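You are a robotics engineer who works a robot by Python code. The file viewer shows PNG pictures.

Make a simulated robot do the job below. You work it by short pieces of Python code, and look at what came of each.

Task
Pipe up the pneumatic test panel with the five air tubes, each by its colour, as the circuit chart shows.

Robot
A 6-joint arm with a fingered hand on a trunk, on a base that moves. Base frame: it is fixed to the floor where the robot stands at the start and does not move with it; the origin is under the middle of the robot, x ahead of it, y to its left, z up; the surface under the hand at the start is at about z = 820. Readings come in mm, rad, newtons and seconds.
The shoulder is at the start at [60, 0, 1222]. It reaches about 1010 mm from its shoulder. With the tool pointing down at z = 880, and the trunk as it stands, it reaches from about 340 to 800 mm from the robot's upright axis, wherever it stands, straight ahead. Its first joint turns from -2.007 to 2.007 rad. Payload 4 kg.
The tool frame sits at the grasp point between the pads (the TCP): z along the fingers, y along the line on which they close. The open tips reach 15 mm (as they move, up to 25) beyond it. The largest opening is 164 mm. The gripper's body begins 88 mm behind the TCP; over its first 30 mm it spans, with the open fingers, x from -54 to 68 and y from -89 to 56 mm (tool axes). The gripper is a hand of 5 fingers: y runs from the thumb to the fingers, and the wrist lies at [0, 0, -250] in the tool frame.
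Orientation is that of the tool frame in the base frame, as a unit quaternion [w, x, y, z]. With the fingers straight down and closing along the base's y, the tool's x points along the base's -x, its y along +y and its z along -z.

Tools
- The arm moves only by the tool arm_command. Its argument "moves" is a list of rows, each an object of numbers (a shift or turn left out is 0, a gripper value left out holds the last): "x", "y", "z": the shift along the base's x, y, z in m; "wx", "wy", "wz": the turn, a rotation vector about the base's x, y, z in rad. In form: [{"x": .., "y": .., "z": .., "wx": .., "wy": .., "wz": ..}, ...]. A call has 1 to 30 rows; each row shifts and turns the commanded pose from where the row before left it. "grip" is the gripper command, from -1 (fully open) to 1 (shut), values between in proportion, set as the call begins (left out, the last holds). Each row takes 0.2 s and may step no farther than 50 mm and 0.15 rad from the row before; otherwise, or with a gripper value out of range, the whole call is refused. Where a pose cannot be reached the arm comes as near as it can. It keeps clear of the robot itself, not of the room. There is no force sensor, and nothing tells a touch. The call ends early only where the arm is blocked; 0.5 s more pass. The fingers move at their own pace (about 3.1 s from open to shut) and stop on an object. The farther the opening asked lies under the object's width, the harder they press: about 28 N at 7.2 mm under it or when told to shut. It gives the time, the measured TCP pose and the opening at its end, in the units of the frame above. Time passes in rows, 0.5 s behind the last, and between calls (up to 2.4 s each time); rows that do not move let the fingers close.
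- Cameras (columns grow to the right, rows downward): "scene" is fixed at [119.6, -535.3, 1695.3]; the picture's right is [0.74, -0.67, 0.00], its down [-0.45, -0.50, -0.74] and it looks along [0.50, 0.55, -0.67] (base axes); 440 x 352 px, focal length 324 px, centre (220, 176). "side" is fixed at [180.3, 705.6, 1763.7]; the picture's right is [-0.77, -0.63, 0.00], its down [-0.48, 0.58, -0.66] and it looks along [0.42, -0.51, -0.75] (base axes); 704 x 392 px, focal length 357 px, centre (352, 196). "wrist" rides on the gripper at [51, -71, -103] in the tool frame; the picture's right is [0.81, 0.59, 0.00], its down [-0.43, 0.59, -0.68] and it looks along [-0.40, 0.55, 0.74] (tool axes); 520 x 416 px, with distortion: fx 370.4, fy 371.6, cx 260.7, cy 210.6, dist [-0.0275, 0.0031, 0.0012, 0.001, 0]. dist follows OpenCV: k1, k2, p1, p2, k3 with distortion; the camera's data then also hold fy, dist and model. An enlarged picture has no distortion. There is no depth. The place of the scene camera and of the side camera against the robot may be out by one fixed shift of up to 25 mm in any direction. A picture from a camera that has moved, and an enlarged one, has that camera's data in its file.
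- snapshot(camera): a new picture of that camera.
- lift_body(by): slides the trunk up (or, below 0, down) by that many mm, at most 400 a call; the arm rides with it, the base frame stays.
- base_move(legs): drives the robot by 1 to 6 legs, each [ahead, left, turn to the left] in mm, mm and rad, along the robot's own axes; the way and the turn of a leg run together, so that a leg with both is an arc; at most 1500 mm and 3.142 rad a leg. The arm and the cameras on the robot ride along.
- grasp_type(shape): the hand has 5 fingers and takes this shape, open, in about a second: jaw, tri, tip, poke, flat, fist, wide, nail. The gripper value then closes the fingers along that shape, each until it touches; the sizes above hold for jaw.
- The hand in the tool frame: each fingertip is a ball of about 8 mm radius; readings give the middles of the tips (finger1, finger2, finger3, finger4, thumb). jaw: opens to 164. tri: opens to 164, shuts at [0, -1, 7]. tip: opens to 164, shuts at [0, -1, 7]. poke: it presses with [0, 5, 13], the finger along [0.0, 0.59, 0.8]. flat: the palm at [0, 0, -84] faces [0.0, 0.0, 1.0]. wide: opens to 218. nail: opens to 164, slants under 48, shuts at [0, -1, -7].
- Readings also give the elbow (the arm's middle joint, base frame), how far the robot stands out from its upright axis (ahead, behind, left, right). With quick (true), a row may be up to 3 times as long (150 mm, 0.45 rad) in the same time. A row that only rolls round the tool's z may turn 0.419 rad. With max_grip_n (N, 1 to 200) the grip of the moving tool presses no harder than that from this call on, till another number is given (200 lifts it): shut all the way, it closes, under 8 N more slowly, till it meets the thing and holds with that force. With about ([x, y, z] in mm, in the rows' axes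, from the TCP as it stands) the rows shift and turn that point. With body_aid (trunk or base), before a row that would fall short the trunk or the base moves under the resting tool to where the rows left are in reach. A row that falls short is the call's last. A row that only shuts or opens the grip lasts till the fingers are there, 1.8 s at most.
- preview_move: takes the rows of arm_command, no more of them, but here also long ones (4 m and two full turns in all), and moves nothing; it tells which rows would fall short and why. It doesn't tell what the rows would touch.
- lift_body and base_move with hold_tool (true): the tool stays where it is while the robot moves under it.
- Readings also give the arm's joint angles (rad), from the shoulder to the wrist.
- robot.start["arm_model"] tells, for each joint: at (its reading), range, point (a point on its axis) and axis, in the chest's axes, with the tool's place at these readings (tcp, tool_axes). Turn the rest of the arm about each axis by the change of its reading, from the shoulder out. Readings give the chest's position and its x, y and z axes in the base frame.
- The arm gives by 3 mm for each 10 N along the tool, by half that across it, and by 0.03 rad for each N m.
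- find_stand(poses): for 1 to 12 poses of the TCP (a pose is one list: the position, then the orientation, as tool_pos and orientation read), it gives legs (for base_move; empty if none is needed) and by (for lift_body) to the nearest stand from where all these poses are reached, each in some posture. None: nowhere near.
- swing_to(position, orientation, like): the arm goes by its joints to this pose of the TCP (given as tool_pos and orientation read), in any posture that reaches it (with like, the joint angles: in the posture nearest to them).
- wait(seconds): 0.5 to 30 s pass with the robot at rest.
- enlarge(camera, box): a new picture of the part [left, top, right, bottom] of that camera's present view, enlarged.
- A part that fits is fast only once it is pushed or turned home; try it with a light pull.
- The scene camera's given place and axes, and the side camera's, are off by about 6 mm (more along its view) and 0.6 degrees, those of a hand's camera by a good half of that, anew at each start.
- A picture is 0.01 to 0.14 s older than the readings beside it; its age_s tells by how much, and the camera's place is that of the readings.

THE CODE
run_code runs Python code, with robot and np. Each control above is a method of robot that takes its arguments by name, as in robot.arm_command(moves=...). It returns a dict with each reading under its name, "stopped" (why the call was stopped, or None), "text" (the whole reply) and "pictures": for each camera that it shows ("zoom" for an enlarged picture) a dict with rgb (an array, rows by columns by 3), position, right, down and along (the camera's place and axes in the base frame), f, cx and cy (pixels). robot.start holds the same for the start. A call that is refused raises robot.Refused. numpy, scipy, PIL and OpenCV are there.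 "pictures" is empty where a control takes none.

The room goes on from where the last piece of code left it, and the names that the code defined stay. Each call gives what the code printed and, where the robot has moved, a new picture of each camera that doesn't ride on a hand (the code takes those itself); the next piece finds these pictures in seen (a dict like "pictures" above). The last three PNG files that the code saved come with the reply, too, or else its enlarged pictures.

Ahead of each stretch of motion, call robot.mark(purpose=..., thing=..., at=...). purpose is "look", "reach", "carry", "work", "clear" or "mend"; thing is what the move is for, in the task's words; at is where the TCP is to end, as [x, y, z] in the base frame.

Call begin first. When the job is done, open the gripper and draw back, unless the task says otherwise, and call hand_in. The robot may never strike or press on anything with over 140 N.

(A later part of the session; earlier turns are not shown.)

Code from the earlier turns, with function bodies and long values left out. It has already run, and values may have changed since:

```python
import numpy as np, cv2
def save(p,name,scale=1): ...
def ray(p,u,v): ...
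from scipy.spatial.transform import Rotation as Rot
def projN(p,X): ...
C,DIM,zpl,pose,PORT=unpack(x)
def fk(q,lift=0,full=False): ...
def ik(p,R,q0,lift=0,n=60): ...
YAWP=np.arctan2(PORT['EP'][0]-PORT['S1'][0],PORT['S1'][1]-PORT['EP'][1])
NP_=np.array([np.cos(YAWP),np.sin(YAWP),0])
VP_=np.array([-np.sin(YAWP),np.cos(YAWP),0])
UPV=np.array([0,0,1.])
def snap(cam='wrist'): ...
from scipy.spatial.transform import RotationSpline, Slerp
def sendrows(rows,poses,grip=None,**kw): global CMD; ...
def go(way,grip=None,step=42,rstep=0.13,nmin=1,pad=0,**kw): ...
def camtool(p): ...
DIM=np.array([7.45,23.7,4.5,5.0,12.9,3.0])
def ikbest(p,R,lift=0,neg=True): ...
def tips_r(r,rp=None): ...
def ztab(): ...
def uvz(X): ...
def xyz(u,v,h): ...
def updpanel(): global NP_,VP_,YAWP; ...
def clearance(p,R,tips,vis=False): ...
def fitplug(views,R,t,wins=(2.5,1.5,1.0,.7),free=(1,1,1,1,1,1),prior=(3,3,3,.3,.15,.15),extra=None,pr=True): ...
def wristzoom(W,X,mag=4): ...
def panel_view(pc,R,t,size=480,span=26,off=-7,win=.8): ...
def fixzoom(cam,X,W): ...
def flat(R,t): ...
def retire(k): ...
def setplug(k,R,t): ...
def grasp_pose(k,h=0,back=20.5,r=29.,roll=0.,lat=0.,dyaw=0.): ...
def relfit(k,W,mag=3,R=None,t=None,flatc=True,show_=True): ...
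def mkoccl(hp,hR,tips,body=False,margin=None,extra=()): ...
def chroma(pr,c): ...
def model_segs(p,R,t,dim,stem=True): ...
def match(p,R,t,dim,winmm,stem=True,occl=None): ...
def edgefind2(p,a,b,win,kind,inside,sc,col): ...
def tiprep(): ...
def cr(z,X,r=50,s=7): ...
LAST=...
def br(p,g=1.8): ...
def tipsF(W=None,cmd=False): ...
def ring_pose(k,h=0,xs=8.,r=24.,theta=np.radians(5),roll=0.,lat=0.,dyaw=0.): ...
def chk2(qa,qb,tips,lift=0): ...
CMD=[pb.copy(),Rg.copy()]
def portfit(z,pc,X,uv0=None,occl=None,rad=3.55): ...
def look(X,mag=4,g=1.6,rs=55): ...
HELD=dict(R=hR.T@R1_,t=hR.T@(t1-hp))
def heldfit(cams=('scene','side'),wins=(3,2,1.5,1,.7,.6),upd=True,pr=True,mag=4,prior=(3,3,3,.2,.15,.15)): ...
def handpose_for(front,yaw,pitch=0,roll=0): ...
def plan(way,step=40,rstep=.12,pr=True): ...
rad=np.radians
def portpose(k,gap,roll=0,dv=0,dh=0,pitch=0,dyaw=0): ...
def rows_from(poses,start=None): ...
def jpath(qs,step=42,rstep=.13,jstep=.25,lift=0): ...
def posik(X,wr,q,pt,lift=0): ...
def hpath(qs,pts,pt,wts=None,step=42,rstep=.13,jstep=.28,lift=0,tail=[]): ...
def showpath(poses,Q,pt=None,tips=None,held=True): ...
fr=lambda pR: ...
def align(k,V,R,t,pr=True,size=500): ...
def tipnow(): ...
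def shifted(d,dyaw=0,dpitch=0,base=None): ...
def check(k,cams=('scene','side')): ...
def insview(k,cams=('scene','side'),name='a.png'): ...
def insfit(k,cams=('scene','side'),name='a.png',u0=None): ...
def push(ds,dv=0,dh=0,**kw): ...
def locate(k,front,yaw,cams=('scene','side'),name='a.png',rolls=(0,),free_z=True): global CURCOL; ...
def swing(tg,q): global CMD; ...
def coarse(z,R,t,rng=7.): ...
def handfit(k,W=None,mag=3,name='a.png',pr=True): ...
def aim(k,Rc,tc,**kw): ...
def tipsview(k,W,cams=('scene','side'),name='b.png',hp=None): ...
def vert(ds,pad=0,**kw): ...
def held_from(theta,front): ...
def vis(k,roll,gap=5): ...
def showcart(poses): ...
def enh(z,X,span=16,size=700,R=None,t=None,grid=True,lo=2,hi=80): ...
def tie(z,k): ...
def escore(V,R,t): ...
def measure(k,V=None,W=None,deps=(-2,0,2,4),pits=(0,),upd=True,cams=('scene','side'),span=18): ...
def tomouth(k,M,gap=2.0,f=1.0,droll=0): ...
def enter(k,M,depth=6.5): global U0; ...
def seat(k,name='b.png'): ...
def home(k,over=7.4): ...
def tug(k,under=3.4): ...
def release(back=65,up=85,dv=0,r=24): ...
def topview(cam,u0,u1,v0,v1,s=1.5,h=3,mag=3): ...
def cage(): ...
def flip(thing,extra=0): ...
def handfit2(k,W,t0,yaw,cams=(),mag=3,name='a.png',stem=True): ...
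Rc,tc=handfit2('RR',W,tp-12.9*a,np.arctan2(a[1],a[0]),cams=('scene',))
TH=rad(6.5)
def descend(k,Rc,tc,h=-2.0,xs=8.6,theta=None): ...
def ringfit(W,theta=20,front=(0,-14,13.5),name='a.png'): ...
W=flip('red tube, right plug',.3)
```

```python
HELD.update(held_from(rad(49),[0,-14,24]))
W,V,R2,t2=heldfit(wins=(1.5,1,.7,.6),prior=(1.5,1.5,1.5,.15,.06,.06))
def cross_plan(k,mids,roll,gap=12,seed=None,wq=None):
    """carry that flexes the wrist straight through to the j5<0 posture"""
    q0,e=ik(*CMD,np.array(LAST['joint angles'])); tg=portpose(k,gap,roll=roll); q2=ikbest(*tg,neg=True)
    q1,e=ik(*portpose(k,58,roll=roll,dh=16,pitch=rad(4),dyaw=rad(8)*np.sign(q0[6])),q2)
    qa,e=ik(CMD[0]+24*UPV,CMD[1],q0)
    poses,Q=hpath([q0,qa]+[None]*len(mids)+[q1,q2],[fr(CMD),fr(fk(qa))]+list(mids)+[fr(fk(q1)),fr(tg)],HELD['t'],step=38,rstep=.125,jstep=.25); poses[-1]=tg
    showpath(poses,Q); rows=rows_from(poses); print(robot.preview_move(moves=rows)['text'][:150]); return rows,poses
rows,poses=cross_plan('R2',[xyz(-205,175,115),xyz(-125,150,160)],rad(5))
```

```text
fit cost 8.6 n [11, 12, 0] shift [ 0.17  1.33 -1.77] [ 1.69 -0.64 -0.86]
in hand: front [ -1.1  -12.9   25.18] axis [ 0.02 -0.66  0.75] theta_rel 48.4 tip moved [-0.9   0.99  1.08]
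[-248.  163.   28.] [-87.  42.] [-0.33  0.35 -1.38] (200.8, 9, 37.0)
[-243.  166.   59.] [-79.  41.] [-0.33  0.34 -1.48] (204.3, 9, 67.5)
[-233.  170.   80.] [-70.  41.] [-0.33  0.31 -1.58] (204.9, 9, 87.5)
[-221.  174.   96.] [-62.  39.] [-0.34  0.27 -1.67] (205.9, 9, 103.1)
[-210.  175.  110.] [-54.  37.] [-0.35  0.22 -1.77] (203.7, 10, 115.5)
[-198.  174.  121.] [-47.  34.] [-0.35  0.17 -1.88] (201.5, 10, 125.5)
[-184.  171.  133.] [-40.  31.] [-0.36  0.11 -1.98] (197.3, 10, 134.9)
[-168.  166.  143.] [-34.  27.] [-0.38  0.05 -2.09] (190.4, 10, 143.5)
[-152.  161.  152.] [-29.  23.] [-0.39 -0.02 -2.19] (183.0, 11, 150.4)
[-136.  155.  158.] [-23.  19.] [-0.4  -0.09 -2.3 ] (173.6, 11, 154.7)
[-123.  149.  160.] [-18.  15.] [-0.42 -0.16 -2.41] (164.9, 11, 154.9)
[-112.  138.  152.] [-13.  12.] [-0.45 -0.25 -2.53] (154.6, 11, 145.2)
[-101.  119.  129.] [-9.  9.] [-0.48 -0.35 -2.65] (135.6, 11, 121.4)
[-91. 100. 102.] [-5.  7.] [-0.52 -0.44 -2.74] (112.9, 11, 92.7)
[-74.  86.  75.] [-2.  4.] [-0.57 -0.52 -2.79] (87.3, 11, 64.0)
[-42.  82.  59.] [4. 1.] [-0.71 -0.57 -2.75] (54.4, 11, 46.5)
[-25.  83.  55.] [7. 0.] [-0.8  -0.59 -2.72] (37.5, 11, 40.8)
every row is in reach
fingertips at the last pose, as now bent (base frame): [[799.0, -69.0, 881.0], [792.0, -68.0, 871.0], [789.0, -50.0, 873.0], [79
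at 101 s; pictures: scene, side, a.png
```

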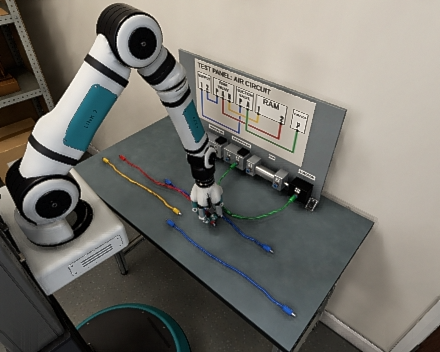

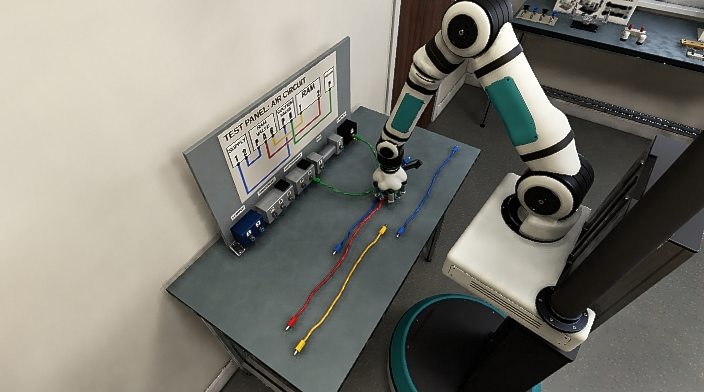

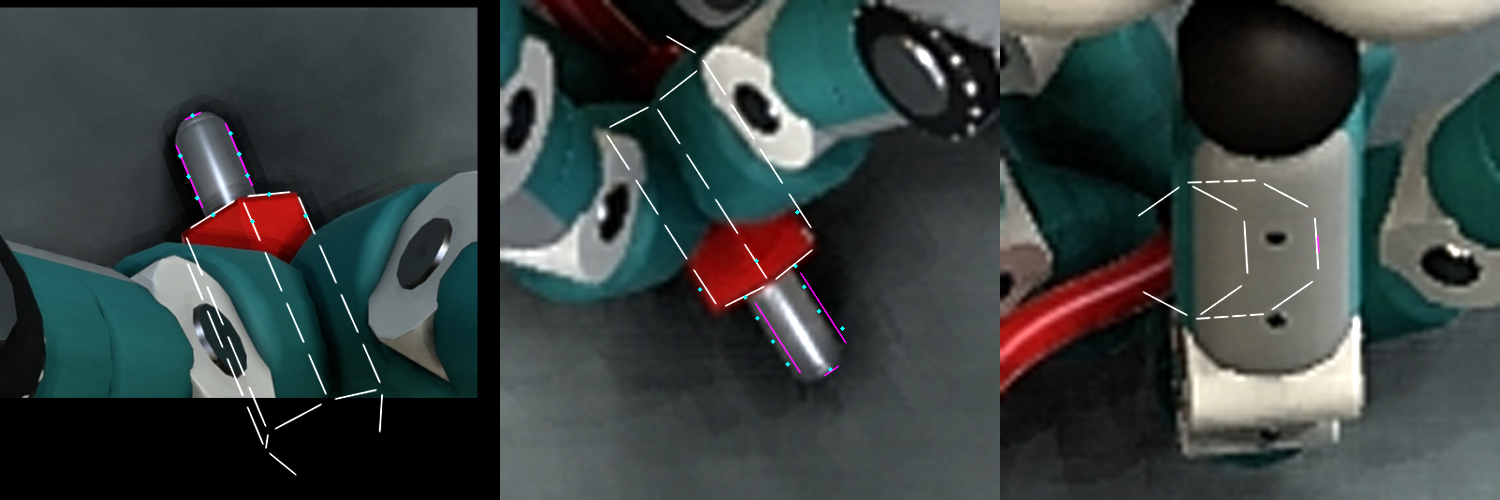

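```python
THING='red tube, plug into Ram 2'
robot.mark(purpose='carry',thing='red tube, plug for Ram 2',at=[float(x) for x in poses[-1][0]])
r=sendrows(rows,poses)
M=measure('R2',deps=(-3,-1.5,0,1.5,3)); save(M['W'],'c.png',2); save(topview('side',-420,30,-260,820,1.4),'b.png')
```

```text
t 104.5 pos [789.9, -60.6, 881.2] q [-0.334, 0.673, -0.614, 0.242] w 18.7 stopped None
 joints [0.356, 0.874, 0.0, 1.944, -0.789, -0.599, -2.724] base [114.1, 58.9, -0.001] trunk [-750.0, 240.0]
 tips [[10.8, -4.4, 5.0], [8.3, 7.5, 4.9], [-9.0, 7.1, 4.8], [-10.3, -4.6, 5.2], [-0.2, -10.0, -0.3]]
 err [-0.8  -1.15  0.16] [-0.09 -0.11 -0.22]
  start -3 0 score [26.6  3.8 16.5] d [13.75  4.09 -1.9 ] yaw,pitch -1.0 1.1
  start -1.5 0 score [26.6  4.  14. ] d [13.64  4.07 -1.83] yaw,pitch -1.3 0.7
  start 0 0 score [26.8  2.9 21.5] d [13.09  3.45 -0.69] yaw,pitch -0.9 0.5
  start 1.5 0 score [26.8  3.  23. ] d [13.11  3.49 -0.71] yaw,pitch -1.1 0.6
  start 3 0 score [26.7  3.5  7.4] d [12.6   3.03  0.17] yaw,pitch -1.2 -0.0
tied [([1.7, -3.6, -1.2], np.float64(0.98), 40), ([-0.0, -0.3, -0.2], np.float64(0.96), 19), ([-0.0, -0.0, -0.0], np.float64(0.93), 40)]
in hand [ -1.19 -13.08  25.82] [ 0.03 -0.65  0.76] theta 49.1
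hole-tip (u,v,h) [13.11  3.49 -0.71] dyaw -1.1 pitch 0.6
at 104 s; pictures: scene, side, a.png, c.png, b.png
```

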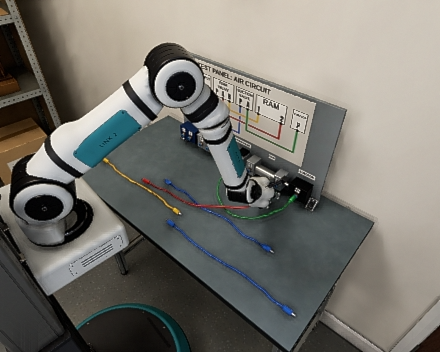

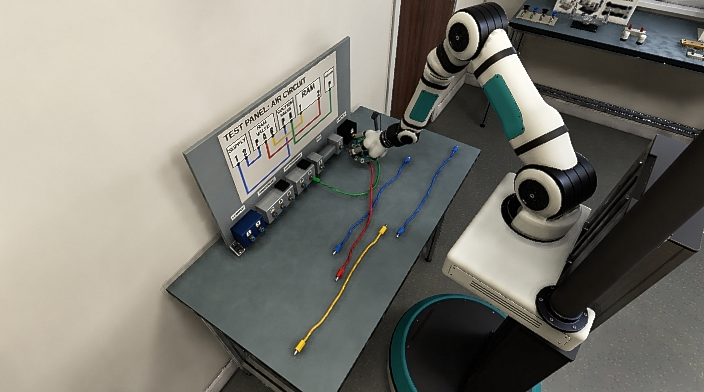

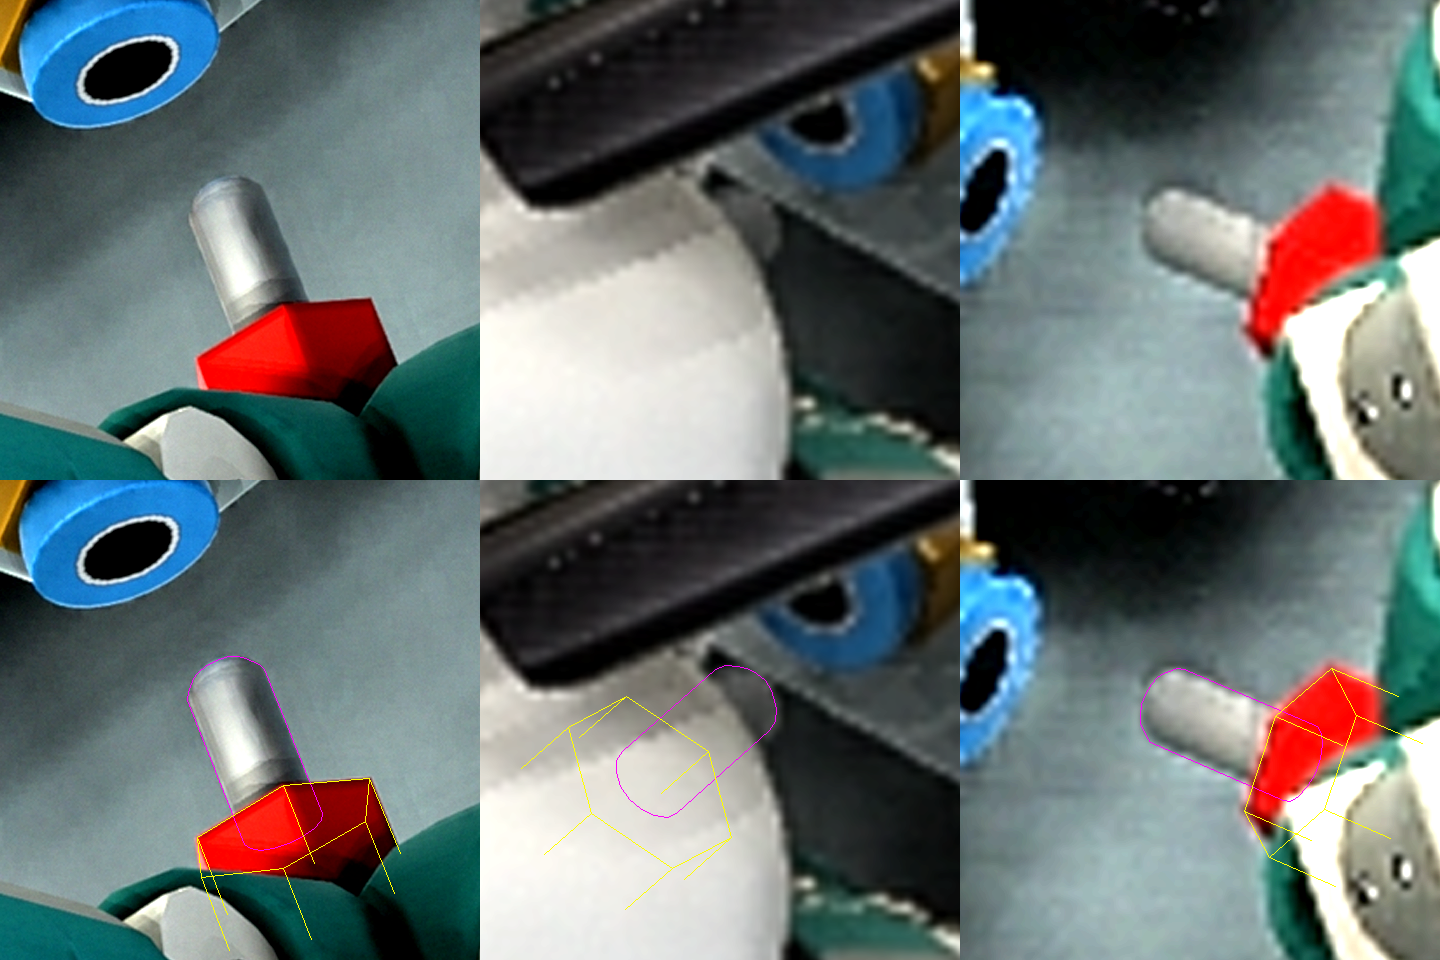

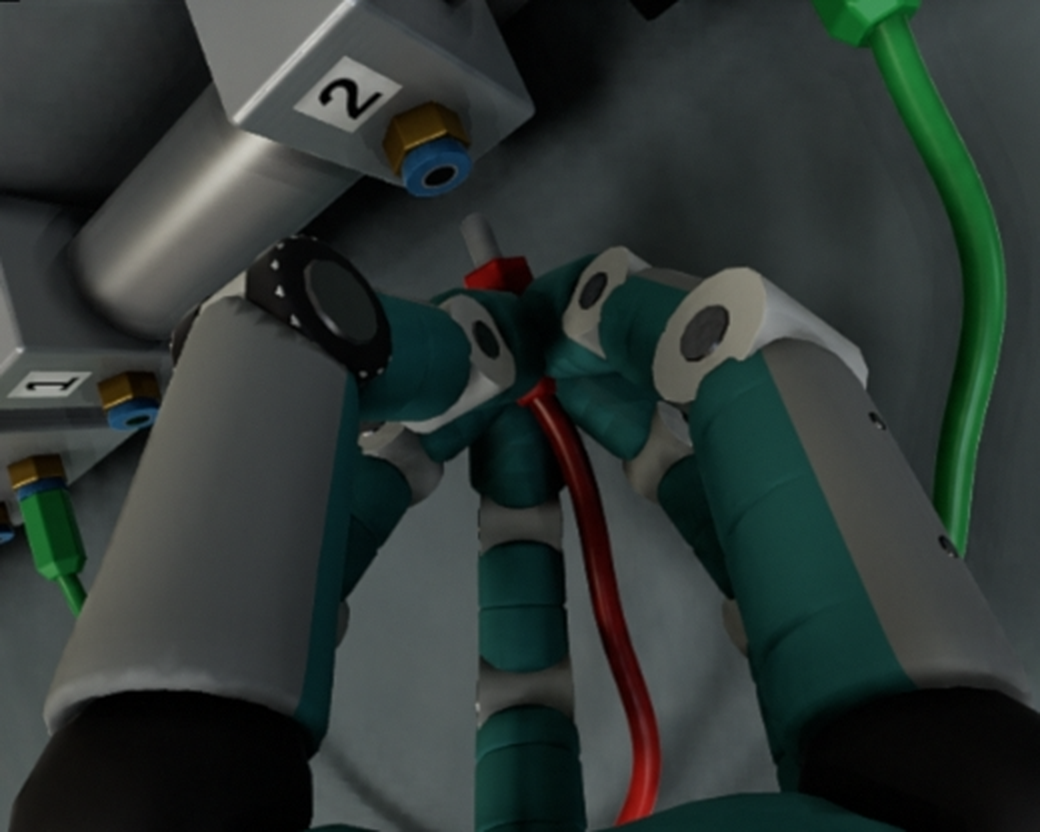

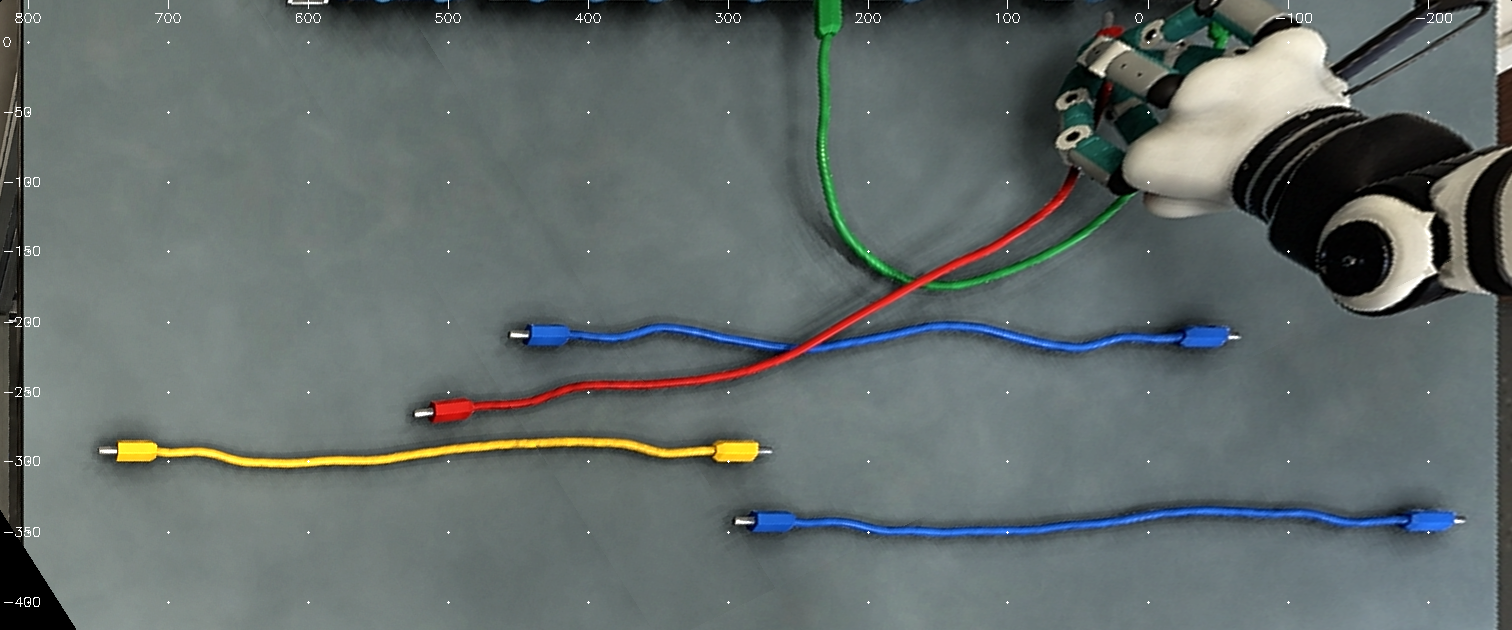

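```python
tg=tomouth('R2',M,f=.8)
robot.mark(purpose='carry',thing='red tube, plug for Ram 2',at=[float(x) for x in tg[0]])
r=go([tg],nmin=2); M=measure('R2',deps=(-2,-1,0,1,2))
```

```text
joints [-0.82 -0.59 -2.7 ] home [-0.84 -0.56 -2.65] retreat [-0.94 -0.57 -2.6 ] clear home (11.4, 2, 39.4) (4.3, 14, 29.8)
t 105.2 pos [801.8, -56.9, 881.7] q [-0.339, 0.676, -0.609, 0.239] w 18.7 stopped None
 joints [0.344, 0.888, 0.0, 1.909, -0.819, -0.59, -2.69] base [114.1, 58.9, -0.001] trunk [-750.0, 240.0]
 tips [[10.8, -4.4, 5.0], [8.3, 7.5, 4.9], [-9.0, 7.1, 4.8], [-10.3, -4.6, 5.2], [-0.2, -10.0, -0.3]]
 err [ 0.43 -1.59  1.75] [ 0.19  0.18 -0.25]
  start -2 0 score [26.2  0.5 16.6] d [ 1.17 -0.45 -1.24] yaw,pitch 0.4 0.9
  start -1 0 score [26.2  0.5 16.5] d [ 1.16 -0.45 -1.24] yaw,pitch 0.3 0.8
  start 0 0 score [26.6  0.  10.1] d [ 0.05 -1.48  0.8 ] yaw,pitch -0.1 0.1
  start 1 0 score [26.6  0.  10.1] d [ 0.03 -1.49  0.83] yaw,pitch -0.1 0.0
  start 2 0 score [26.5  0.   7.3] d [-0.23 -1.71  1.24] yaw,pitch -0.2 -0.4
tied [([0.8, -1.3, -0.3], np.float64(0.99), 29), ([-0.3, 0.0, -0.2], np.float64(0.87), 40), ([-0.1, -0.1, -0.0], np.float64(0.92), 40)]
in hand [ -0.59 -13.67  24.35] [ 0.02 -0.65  0.76] theta 49.5
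hole-tip (u,v,h) [ 1.17 -0.45 -1.24] dyaw 0.4 pitch 0.9
at 105 s; pictures: scene, side, a.png
```

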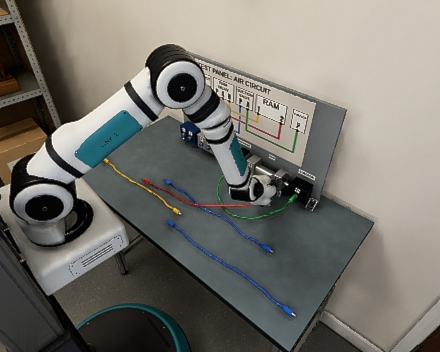

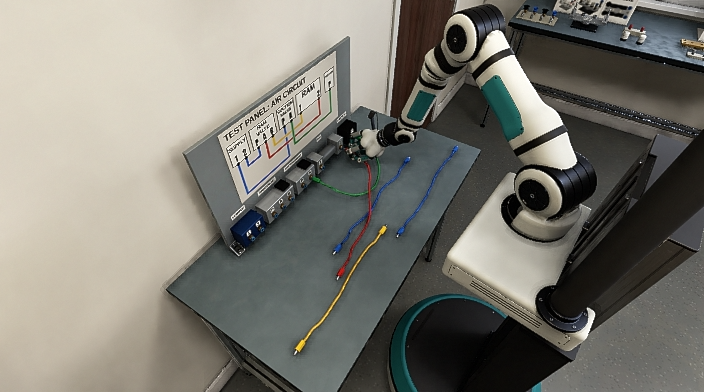

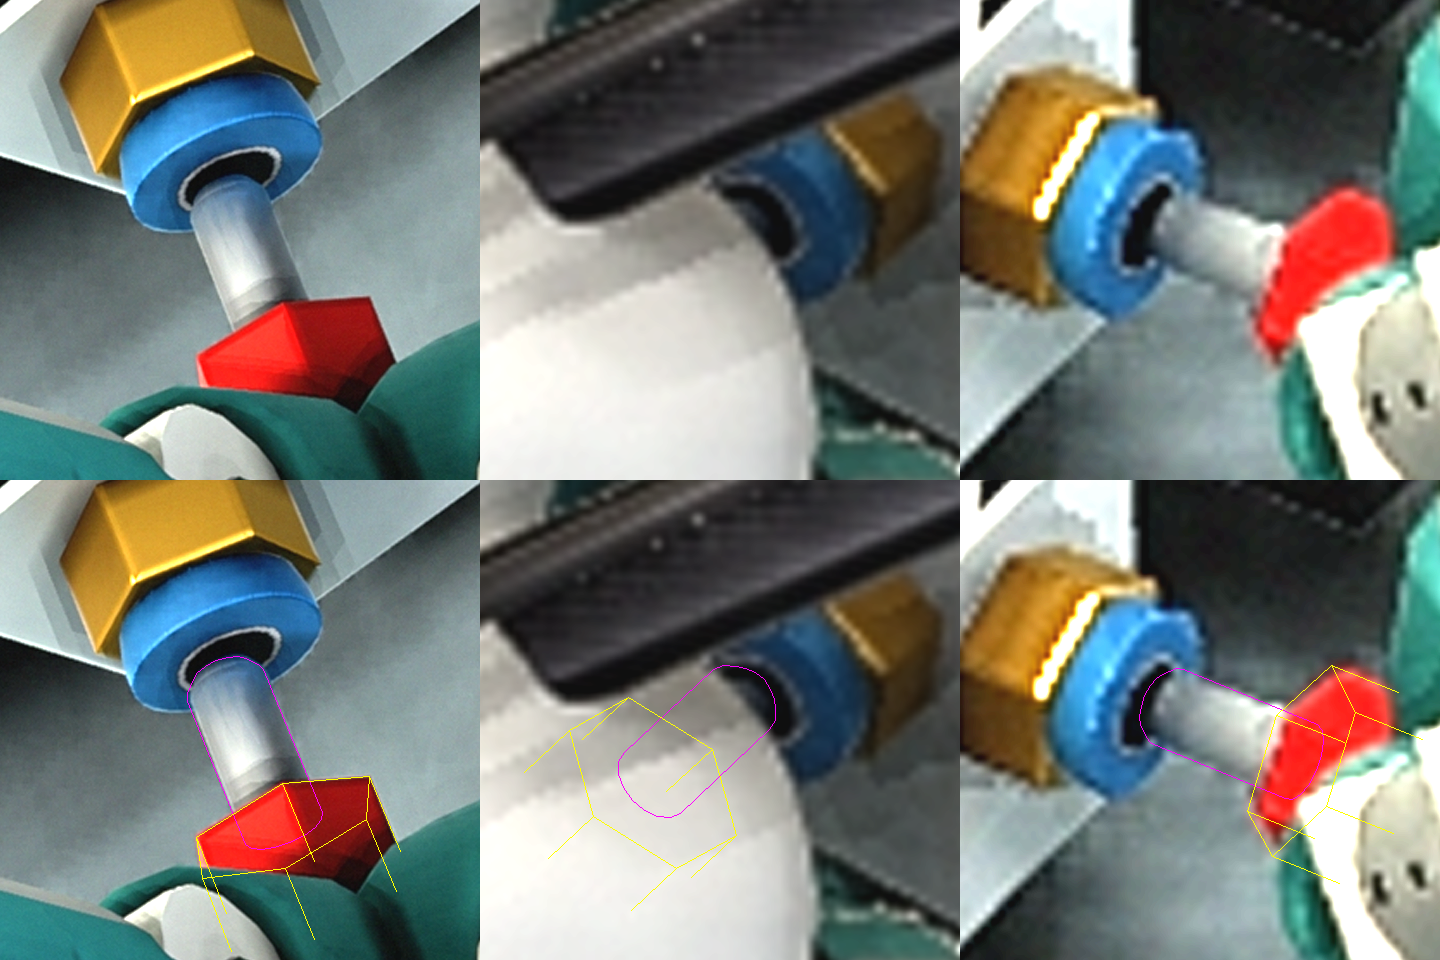

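```python
def stemoccl(z,R,t):
    a=np.linspace(0,2*np.pi,16,endpoint=False); Cc=np.c_[np.zeros(16),np.cos(a),np.sin(a)]; sc=z['f']/np.linalg.norm(t-z['position'])
    h=cv2.convexHull(projN(z,np.vstack([Cc*3,Cc*3+[DIM[4]-1,0,0],Cc*2.2+[DIM[4],0,0]])@R.T+t).astype(np.float32)); o=z.get('occl')
    return lambda pc,Q:(o is not None and o(pc,Q)) or any(cv2.pointPolygonTest(h,tuple(map(float,projN(pc,q))),True)>-1.0*sc for q in Q)
def tie2(z,k,R,t):
    z=dict(z); sc=z['f']/np.linalg.norm(t-z['position'])
    c,s,n=portfit(z,z,PORT[k],uv0=projN(z,PORT[k]),occl=stemoccl(z,R,t),rad=3.55*(.98 if sc>4 else .93))
    if c is not None and n>=12:
        o,d=ray(z,*c); e=PORT[k]-o; sh=e-(e@d)*d; print('  retie',sh.round(2),round(s,2),n); z['position']=z['position']+sh
    return z
def enh2(z,X,span,size,k,R,t):
    im,f=enh(z,X,span,size,R,t,hi=90); sc=z['f']/np.linalg.norm(X-z['position']); u,v=projN(z,X); r=span*sc; kk=size/(2*r); a=np.linspace(0,2*np.pi,24,endpoint=False)
    for rr in(3.5,7):
        for q in (projN(z,PORT[k]+rr*(np.cos(a)[:,None]*VP_+np.sin(a)[:,None]*UPV))-[u-r,v-r])*kk: cv2.circle(im,(int(q[0]),int(q[1])),1,(0,255,0),-1)
    return im
def refine(k,M,span=16):
    R,t=M['R'],M['t']; V=[tie2(M['V'][0],k,R,t)]+[dict(z,position=z['position']-(z['tied'][0] if z['tied'] else 0),tied=None) for z in M['V'][1:]]
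    t=t+V[0]['position']-M['V'][0]['position']
    R,t=fitplug(V,R,t,wins=(1,.8,.7,.6),prior=(2,2,2,.2,.1,.1),pr=False); d=PORT[k]-t-DIM[4]*R[:,0]; e=Rot.from_matrix(R).as_euler('ZYX')
    print('refined hole-tip',d@np.array([NP_,VP_,UPV]).T,'dyaw',round(np.degrees(e[0]-YAWP),1),'pitch',round(np.degrees(e[1]),1),escore(V,R,t).round(1))
    X=t+10*R[:,0]; save(np.vstack([np.hstack([enh(z,X,span,500,hi=90)[0] for z in V]),np.hstack([enh2(z,X,span,500,k,R,t) for z in V])]),'a.png')
    return dict(M,R=R,t=t,d=d,dyaw=e[0]-YAWP,pitch=e[1])
M2=refine('R2',M)
```

```text
retie [-0.02  0.04  0.01] 1.01 19
refined hole-tip [ 1.27 -0.52 -1.17] dyaw 0.6 pitch 1.5 [26.2  0.2 19.5]
at 105 s; pictures: a.png
```

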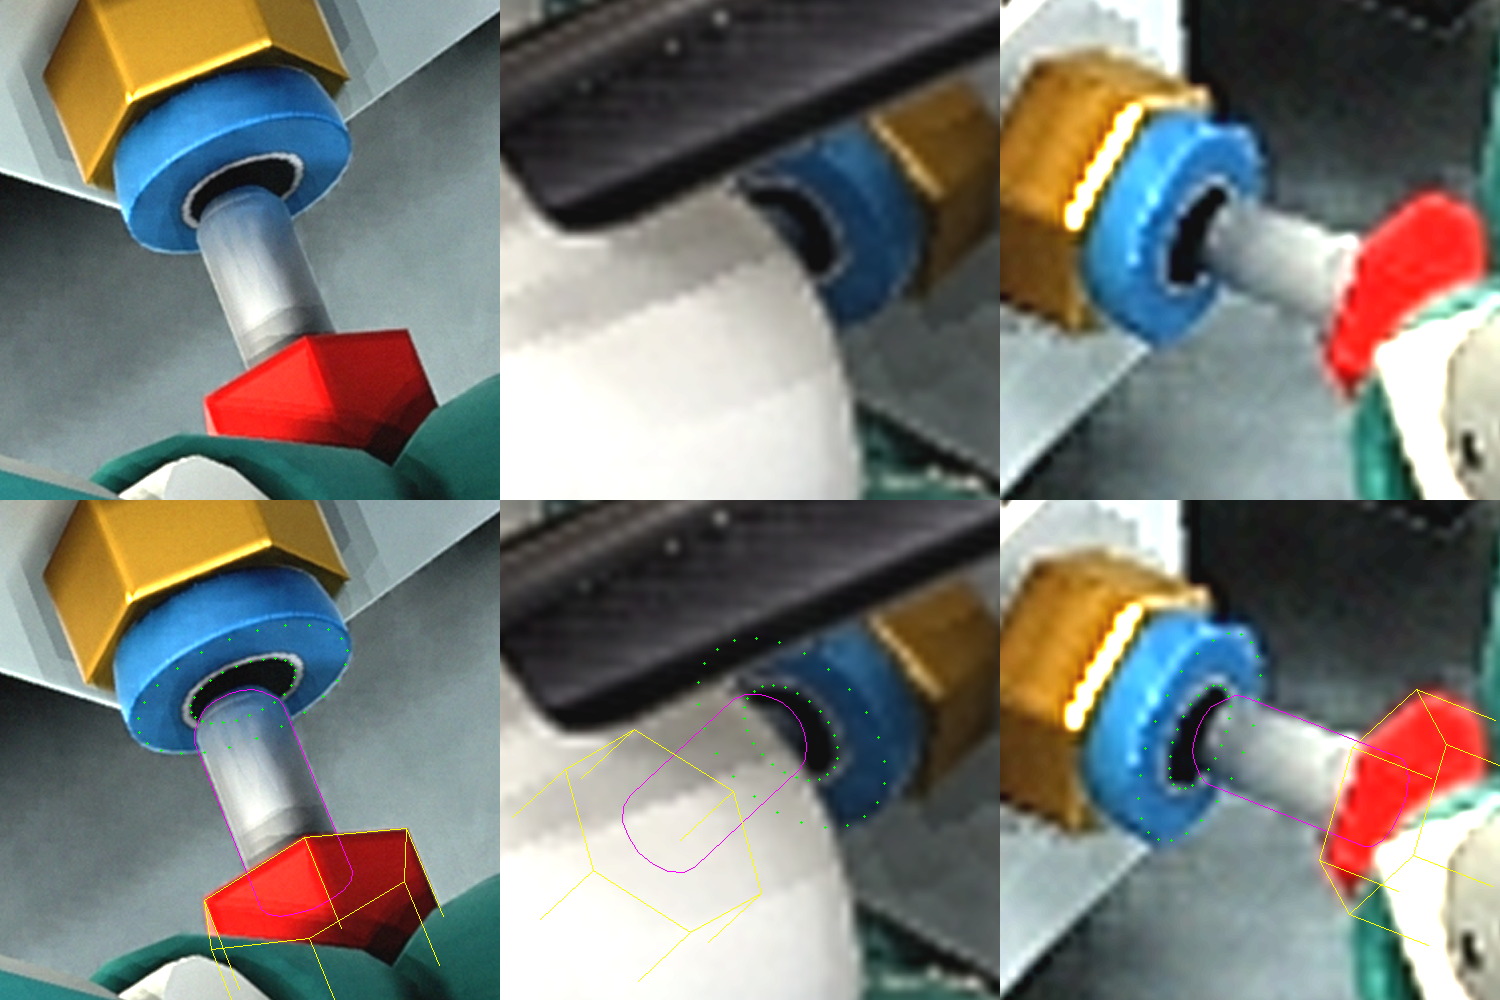

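```python
M2['d']=M2['d']+.25*NP_
r=enter('R2',M2); W,V=seat('R2')
```

```text
t 106.3 pos [807.0, -55.1, 880.7] q [-0.341, 0.675, -0.609, 0.24] w 19.0 stopped None
 joints [0.339, 0.901, 0.0, 1.888, -0.82, -0.583, -2.683] base [114.1, 58.9, -0.001] trunk [-750.0, 240.0]
 tips [[10.8, -4.4, 5.0], [8.3, 7.5, 4.9], [-9.0, 7.1, 4.8], [-10.3, -4.6, 5.2], [-0.2, -10.0, -0.3]]
 err [-2.4  -0.22  1.91] [ 0.31 -0.06 -0.3 ]
 in hand shift (plug axes) [-0.06  0.07 -0.  ] commanded past contact -6.4 yield 2.4
at 106 s; pictures: scene, side, b.png
```

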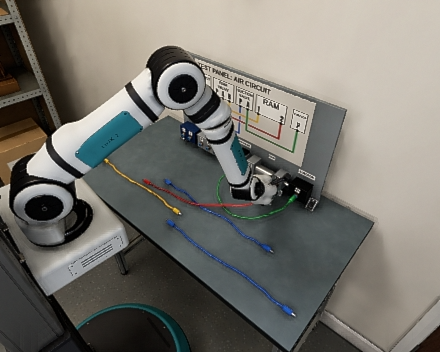

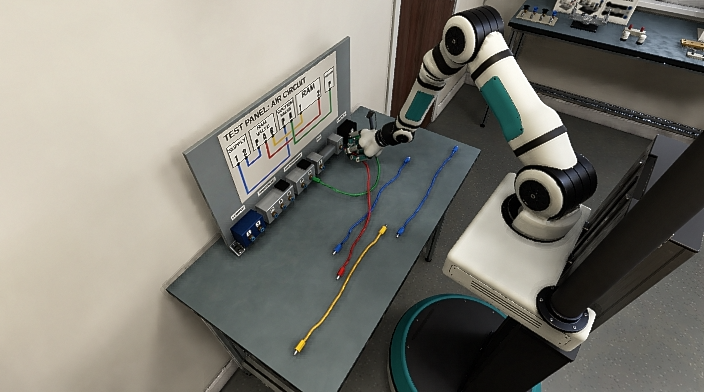

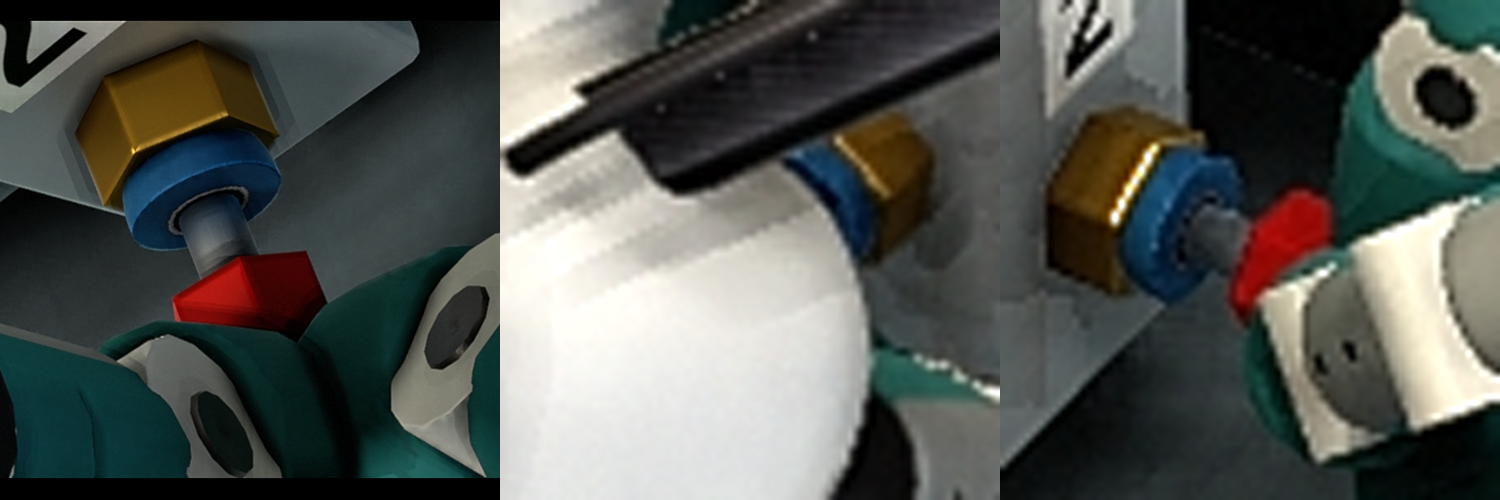

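```python
W,V=home('R2')
if (CMD[0]-LAST['tool_pos'])@NP_>4: W,V=tug('R2')
save(topview('side',-420,30,-260,820,1.4),'c.png')
```

```text
t 107.8 pos [816.6, -54.8, 879.6] q [-0.34, 0.678, -0.606, 0.24] w 19.2 stopped None
 joints [0.332, 0.916, 0.0, 1.854, -0.838, -0.569, -2.662] base [114.0, 58.9, -0.001] trunk [-750.0, 240.0]
 tips [[9.6, -4.0, 4.6], [8.3, 7.5, 4.9], [-9.0, 7.1, 4.8], [-10.3, -4.6, 5.2], [-0.3, -9.0, -0.3]]
 err [-6.5  -1.55  0.81] [ 0.03 -0.03  0.11]
 in hand shift (plug axes) [-0.17  0.15 -0.01] commanded past contact 7.4 yield 6.6
t 108.5 pos [816.0, -55.0, 880.6] q [-0.342, 0.678, -0.604, 0.242] w 19.0 stopped None
 joints [0.335, 0.909, 0.0, 1.869, -0.826, -0.583, -2.681] base [114.5, 59.0, -0.001] trunk [-750.0, 240.0]
 tips [[10.0, -4.8, 5.6], [8.3, 7.5, 4.9], [-9.0, 7.1, 4.8], [-10.3, -4.6, 5.2], [-0.1, -10.0, 0.7]]
 err [ 3.63 -0.48  1.81] [-0.   -0.4   0.25]
 in hand shift (plug axes) [ 0.31 -0.   -0.02] commanded past contact -3.4 yield -3.5
at 109 s; pictures: scene, side, a.png, b.png, c.png
```

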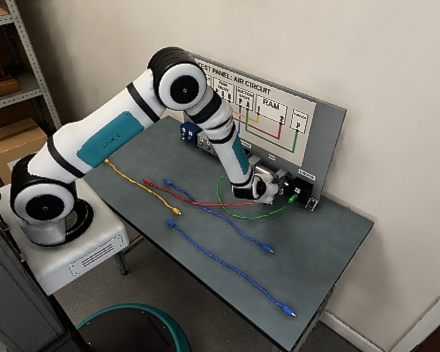

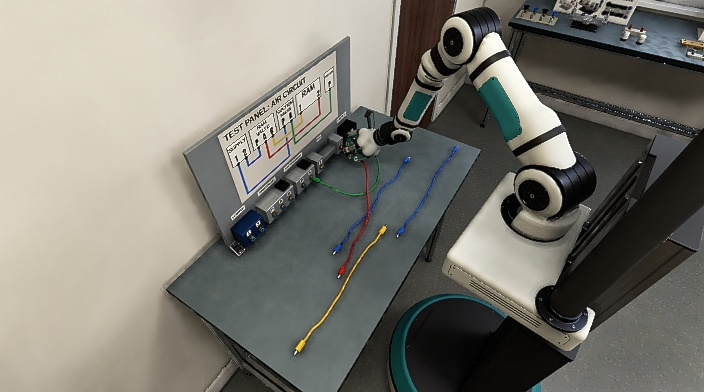

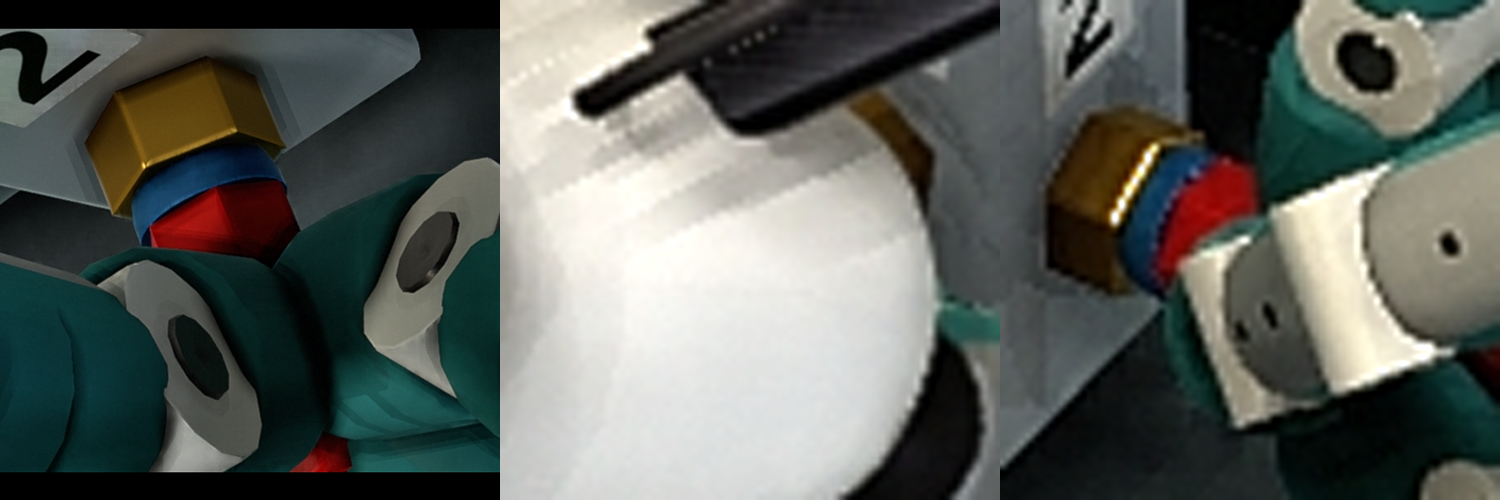

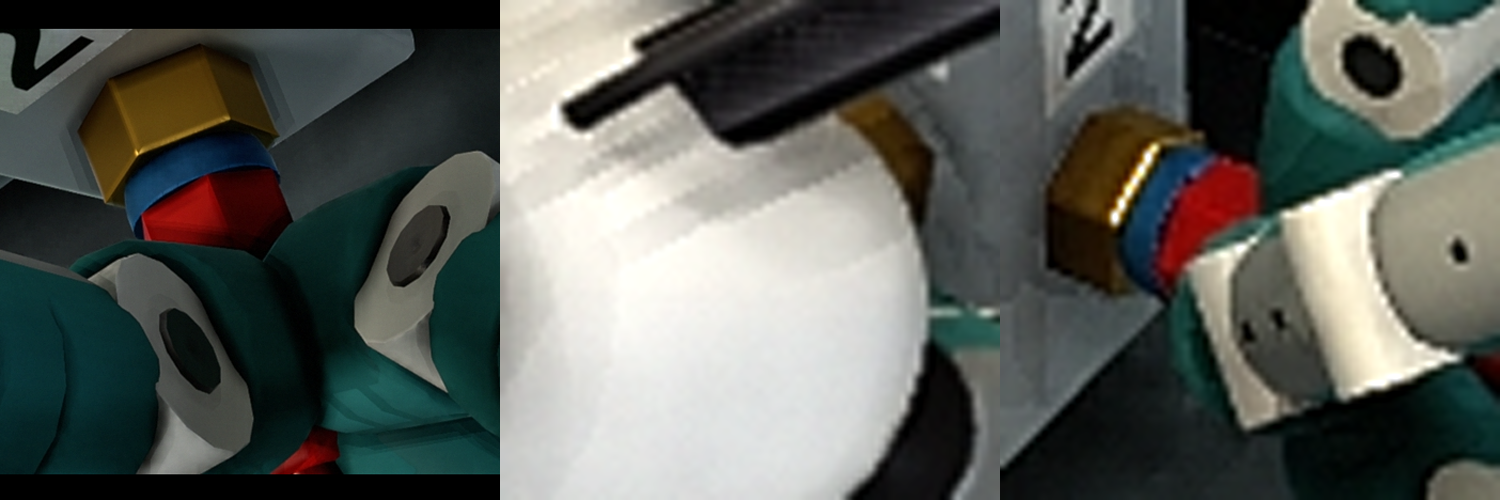

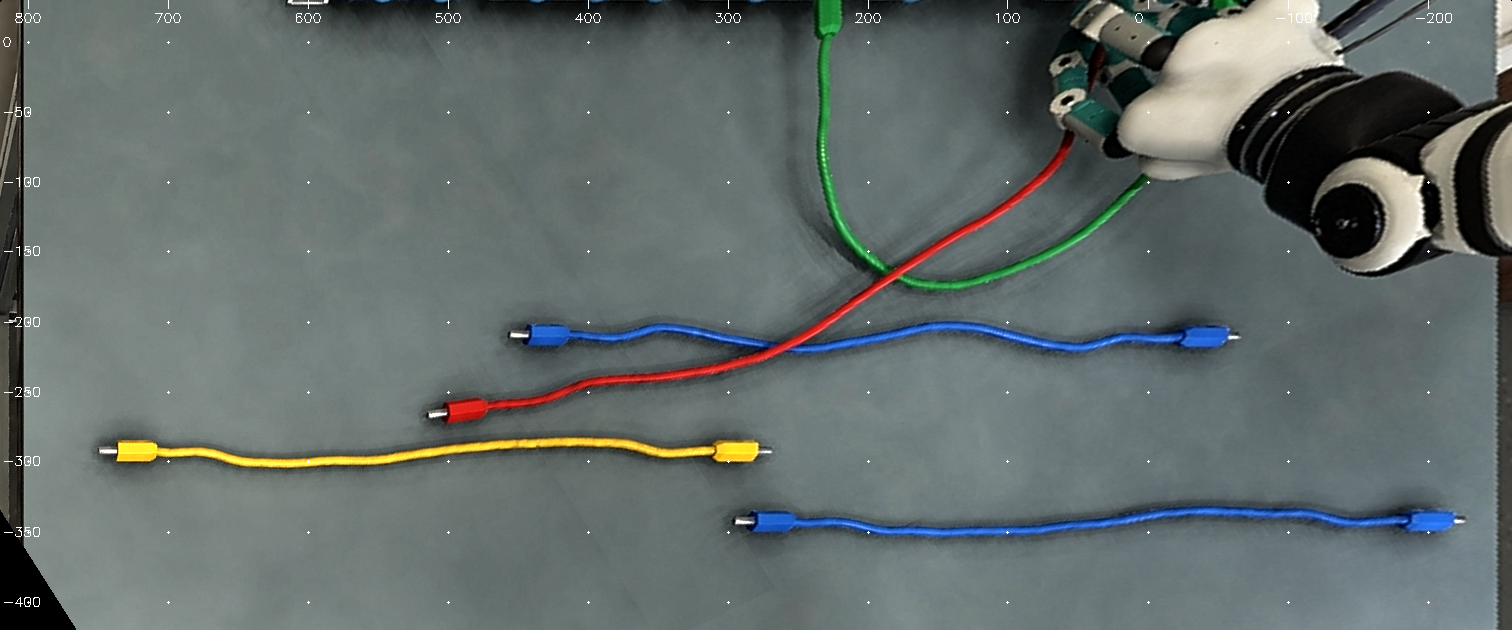

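```python
r=release(70,95,12)
W,V=insview('R2',name='b.png')
retire('RL'); X=xyz(-265.5,502,6.45); R,t=locate('RL',X,YAWP+rad(96)); setplug('RL',R,t)
tg=ring_pose('RL',h=36,theta=TH); qh=ikbest(*tg,neg=False); qa=np.array(LAST['joint angles']); print(qh,chk2(qa,qh,tips_r(24)))
for s in np.linspace(0,1,9): 
    p,R=fk(qa+(qh-qa)*s); print(uvz(p),clearance(p,R,tips_r(24)))
```

```text
margins [1.55 0.9  0.41 1.9  0.82 0.32]
t 111.2 pos [743.9, -64.7, 975.0] q [-0.34, 0.679, -0.605, 0.24] w 31.1 stopped None
 joints [0.41, 0.583, 0.0, 2.157, -0.974, -0.576, -2.588] base [114.1, 58.9, -0.001] trunk [-750.0, 240.0]
 tips [[22.6, -7.2, 7.8], [14.6, 19.1, 7.0], [-13.8, 19.6, 7.0], [-22.8, -7.0, 6.5], [-0.6, -24.9, 7.2]]
 err [ 1.09 -2.36  1.92] [-0.03 -0.04  0.26]
fit cost 6.6 n [24, 30] shift [0.03 0.06 0.22] [-0.09  0.23 -0.03]
RL front [528.5  332.87 826.22] uvz [-266.4   501.38    6.96] ypr [105.71   0.45  -3.77]
[-0.55  0.64  0.    2.1   0.3   0.38  1.57] (77.5, 38.5, 64, 0)
[-100.63   82.98  156.55] (113.8, 2, 125.6)
[-88.64 118.28 140.61] (93.3, 14, 108.2)
[-85.6  159.47 124.01] (83.8, 11, 97.8)
[-91.88 206.   107.4 ] (78.8, 11, 80.2)
[-107.72  257.12   91.58] (82.1, 8, 67.3)
[-133.14  311.84   77.5 ] (98.0, 7, 54.3)
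[-167.96  368.97   66.17] (125.5, 4, 46.1)
[-211.76  427.16   58.59] (158.4, 3, 40.3)
[-263.81  484.94   55.65] (207.8, 0, 38.5)
at 111 s; pictures: scene, side, b.png, a.png
```

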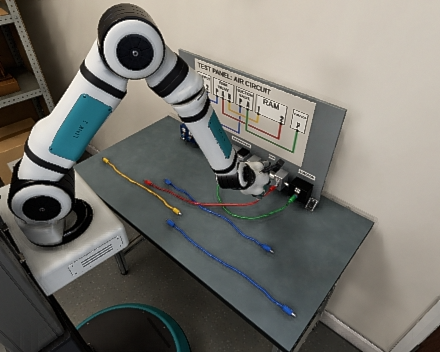

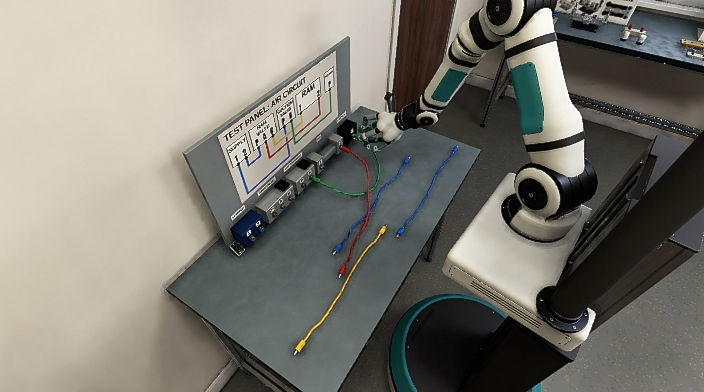

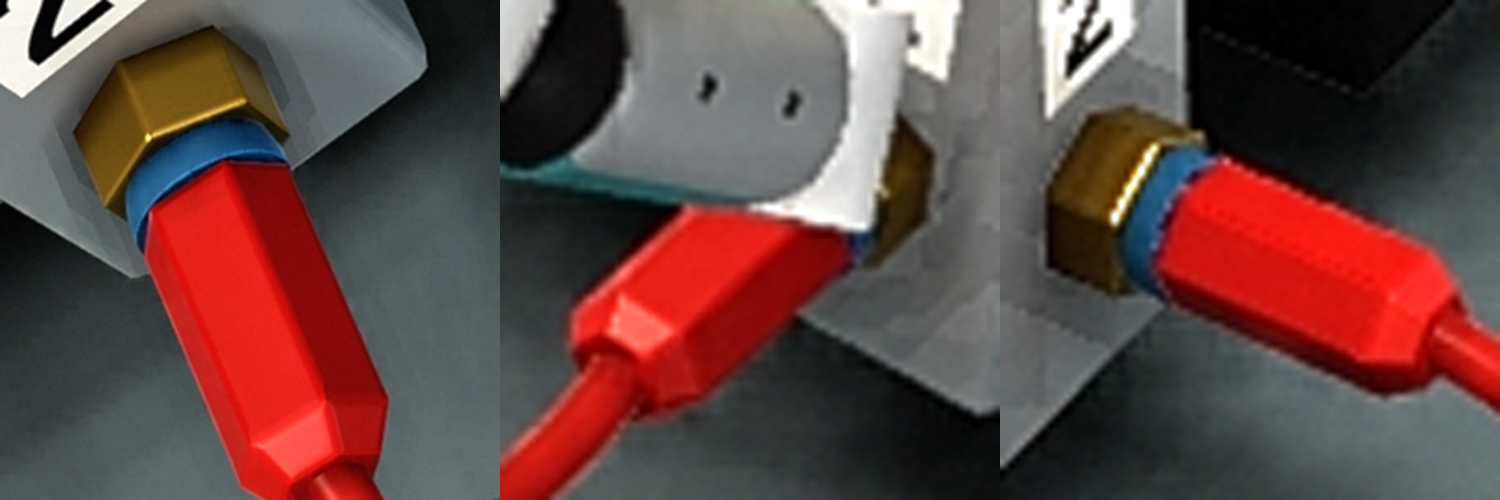

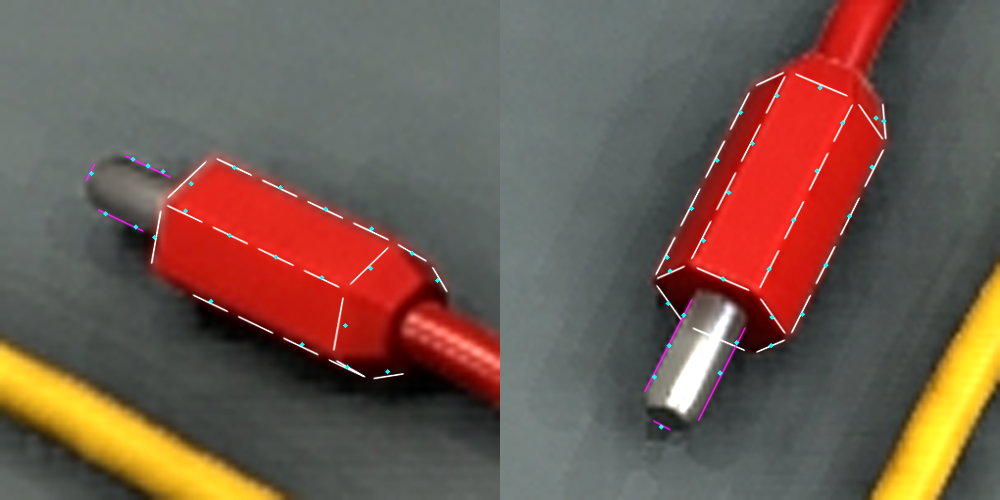

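```python
def reach(k,thing,h=42):
    tg=ring_pose(k,h=h,theta=TH); qh=ikbest(*tg,neg=False); c=chk2(np.array(LAST['joint angles']),qh,tips_r(24)); print(qh,c); assert c[0]>25
    robot.mark(purpose='reach',thing=thing,at=[float(x) for x in ring_pose(k,-2,theta=TH)[0]])
    r=swing(tg,qh); W=snap(); Rc,tc=handfit(k,W); save(W,'c.png',2); return W,Rc,tc
W,Rc,tc=reach('RL','red tube, free plug')
```

```text
[-0.55  0.63  0.    2.11  0.29  0.39  1.58] (78.2, 44.5, 64, 0)
t 117.7 pos [532.9, 317.5, 879.9] q [-0.054, 0.989, 0.137, -0.01] w 31.1 stopped None
 joints [-0.553, 0.62, 0.0, 2.112, 0.284, 0.396, 1.588] base [114.1, 58.9, -0.001] trunk [-750.0, 240.0]
 tips [[22.6, -7.2, 7.8], [14.6, 19.1, 7.0], [-13.8, 19.6, 7.0], [-22.8, -7.0, 6.5], [-0.6, -24.9, 7.2]]
 err [-0.11  0.64 -1.02] [-0.28  0.22  0.08]
fit cost 8.1 n [16] shift [ 0.15 -0.03  0.22] [-1.89  0.32 -0.33]
 vs fixed cams: as read [-2.72 -0.31  0.15] in commanded frame [-1.94 -0.61 -1.7 ] ypr [105.24   0.16  -5.9 ] was yaw 105.7
at 118 s; pictures: scene, side, a.png, c.png
```

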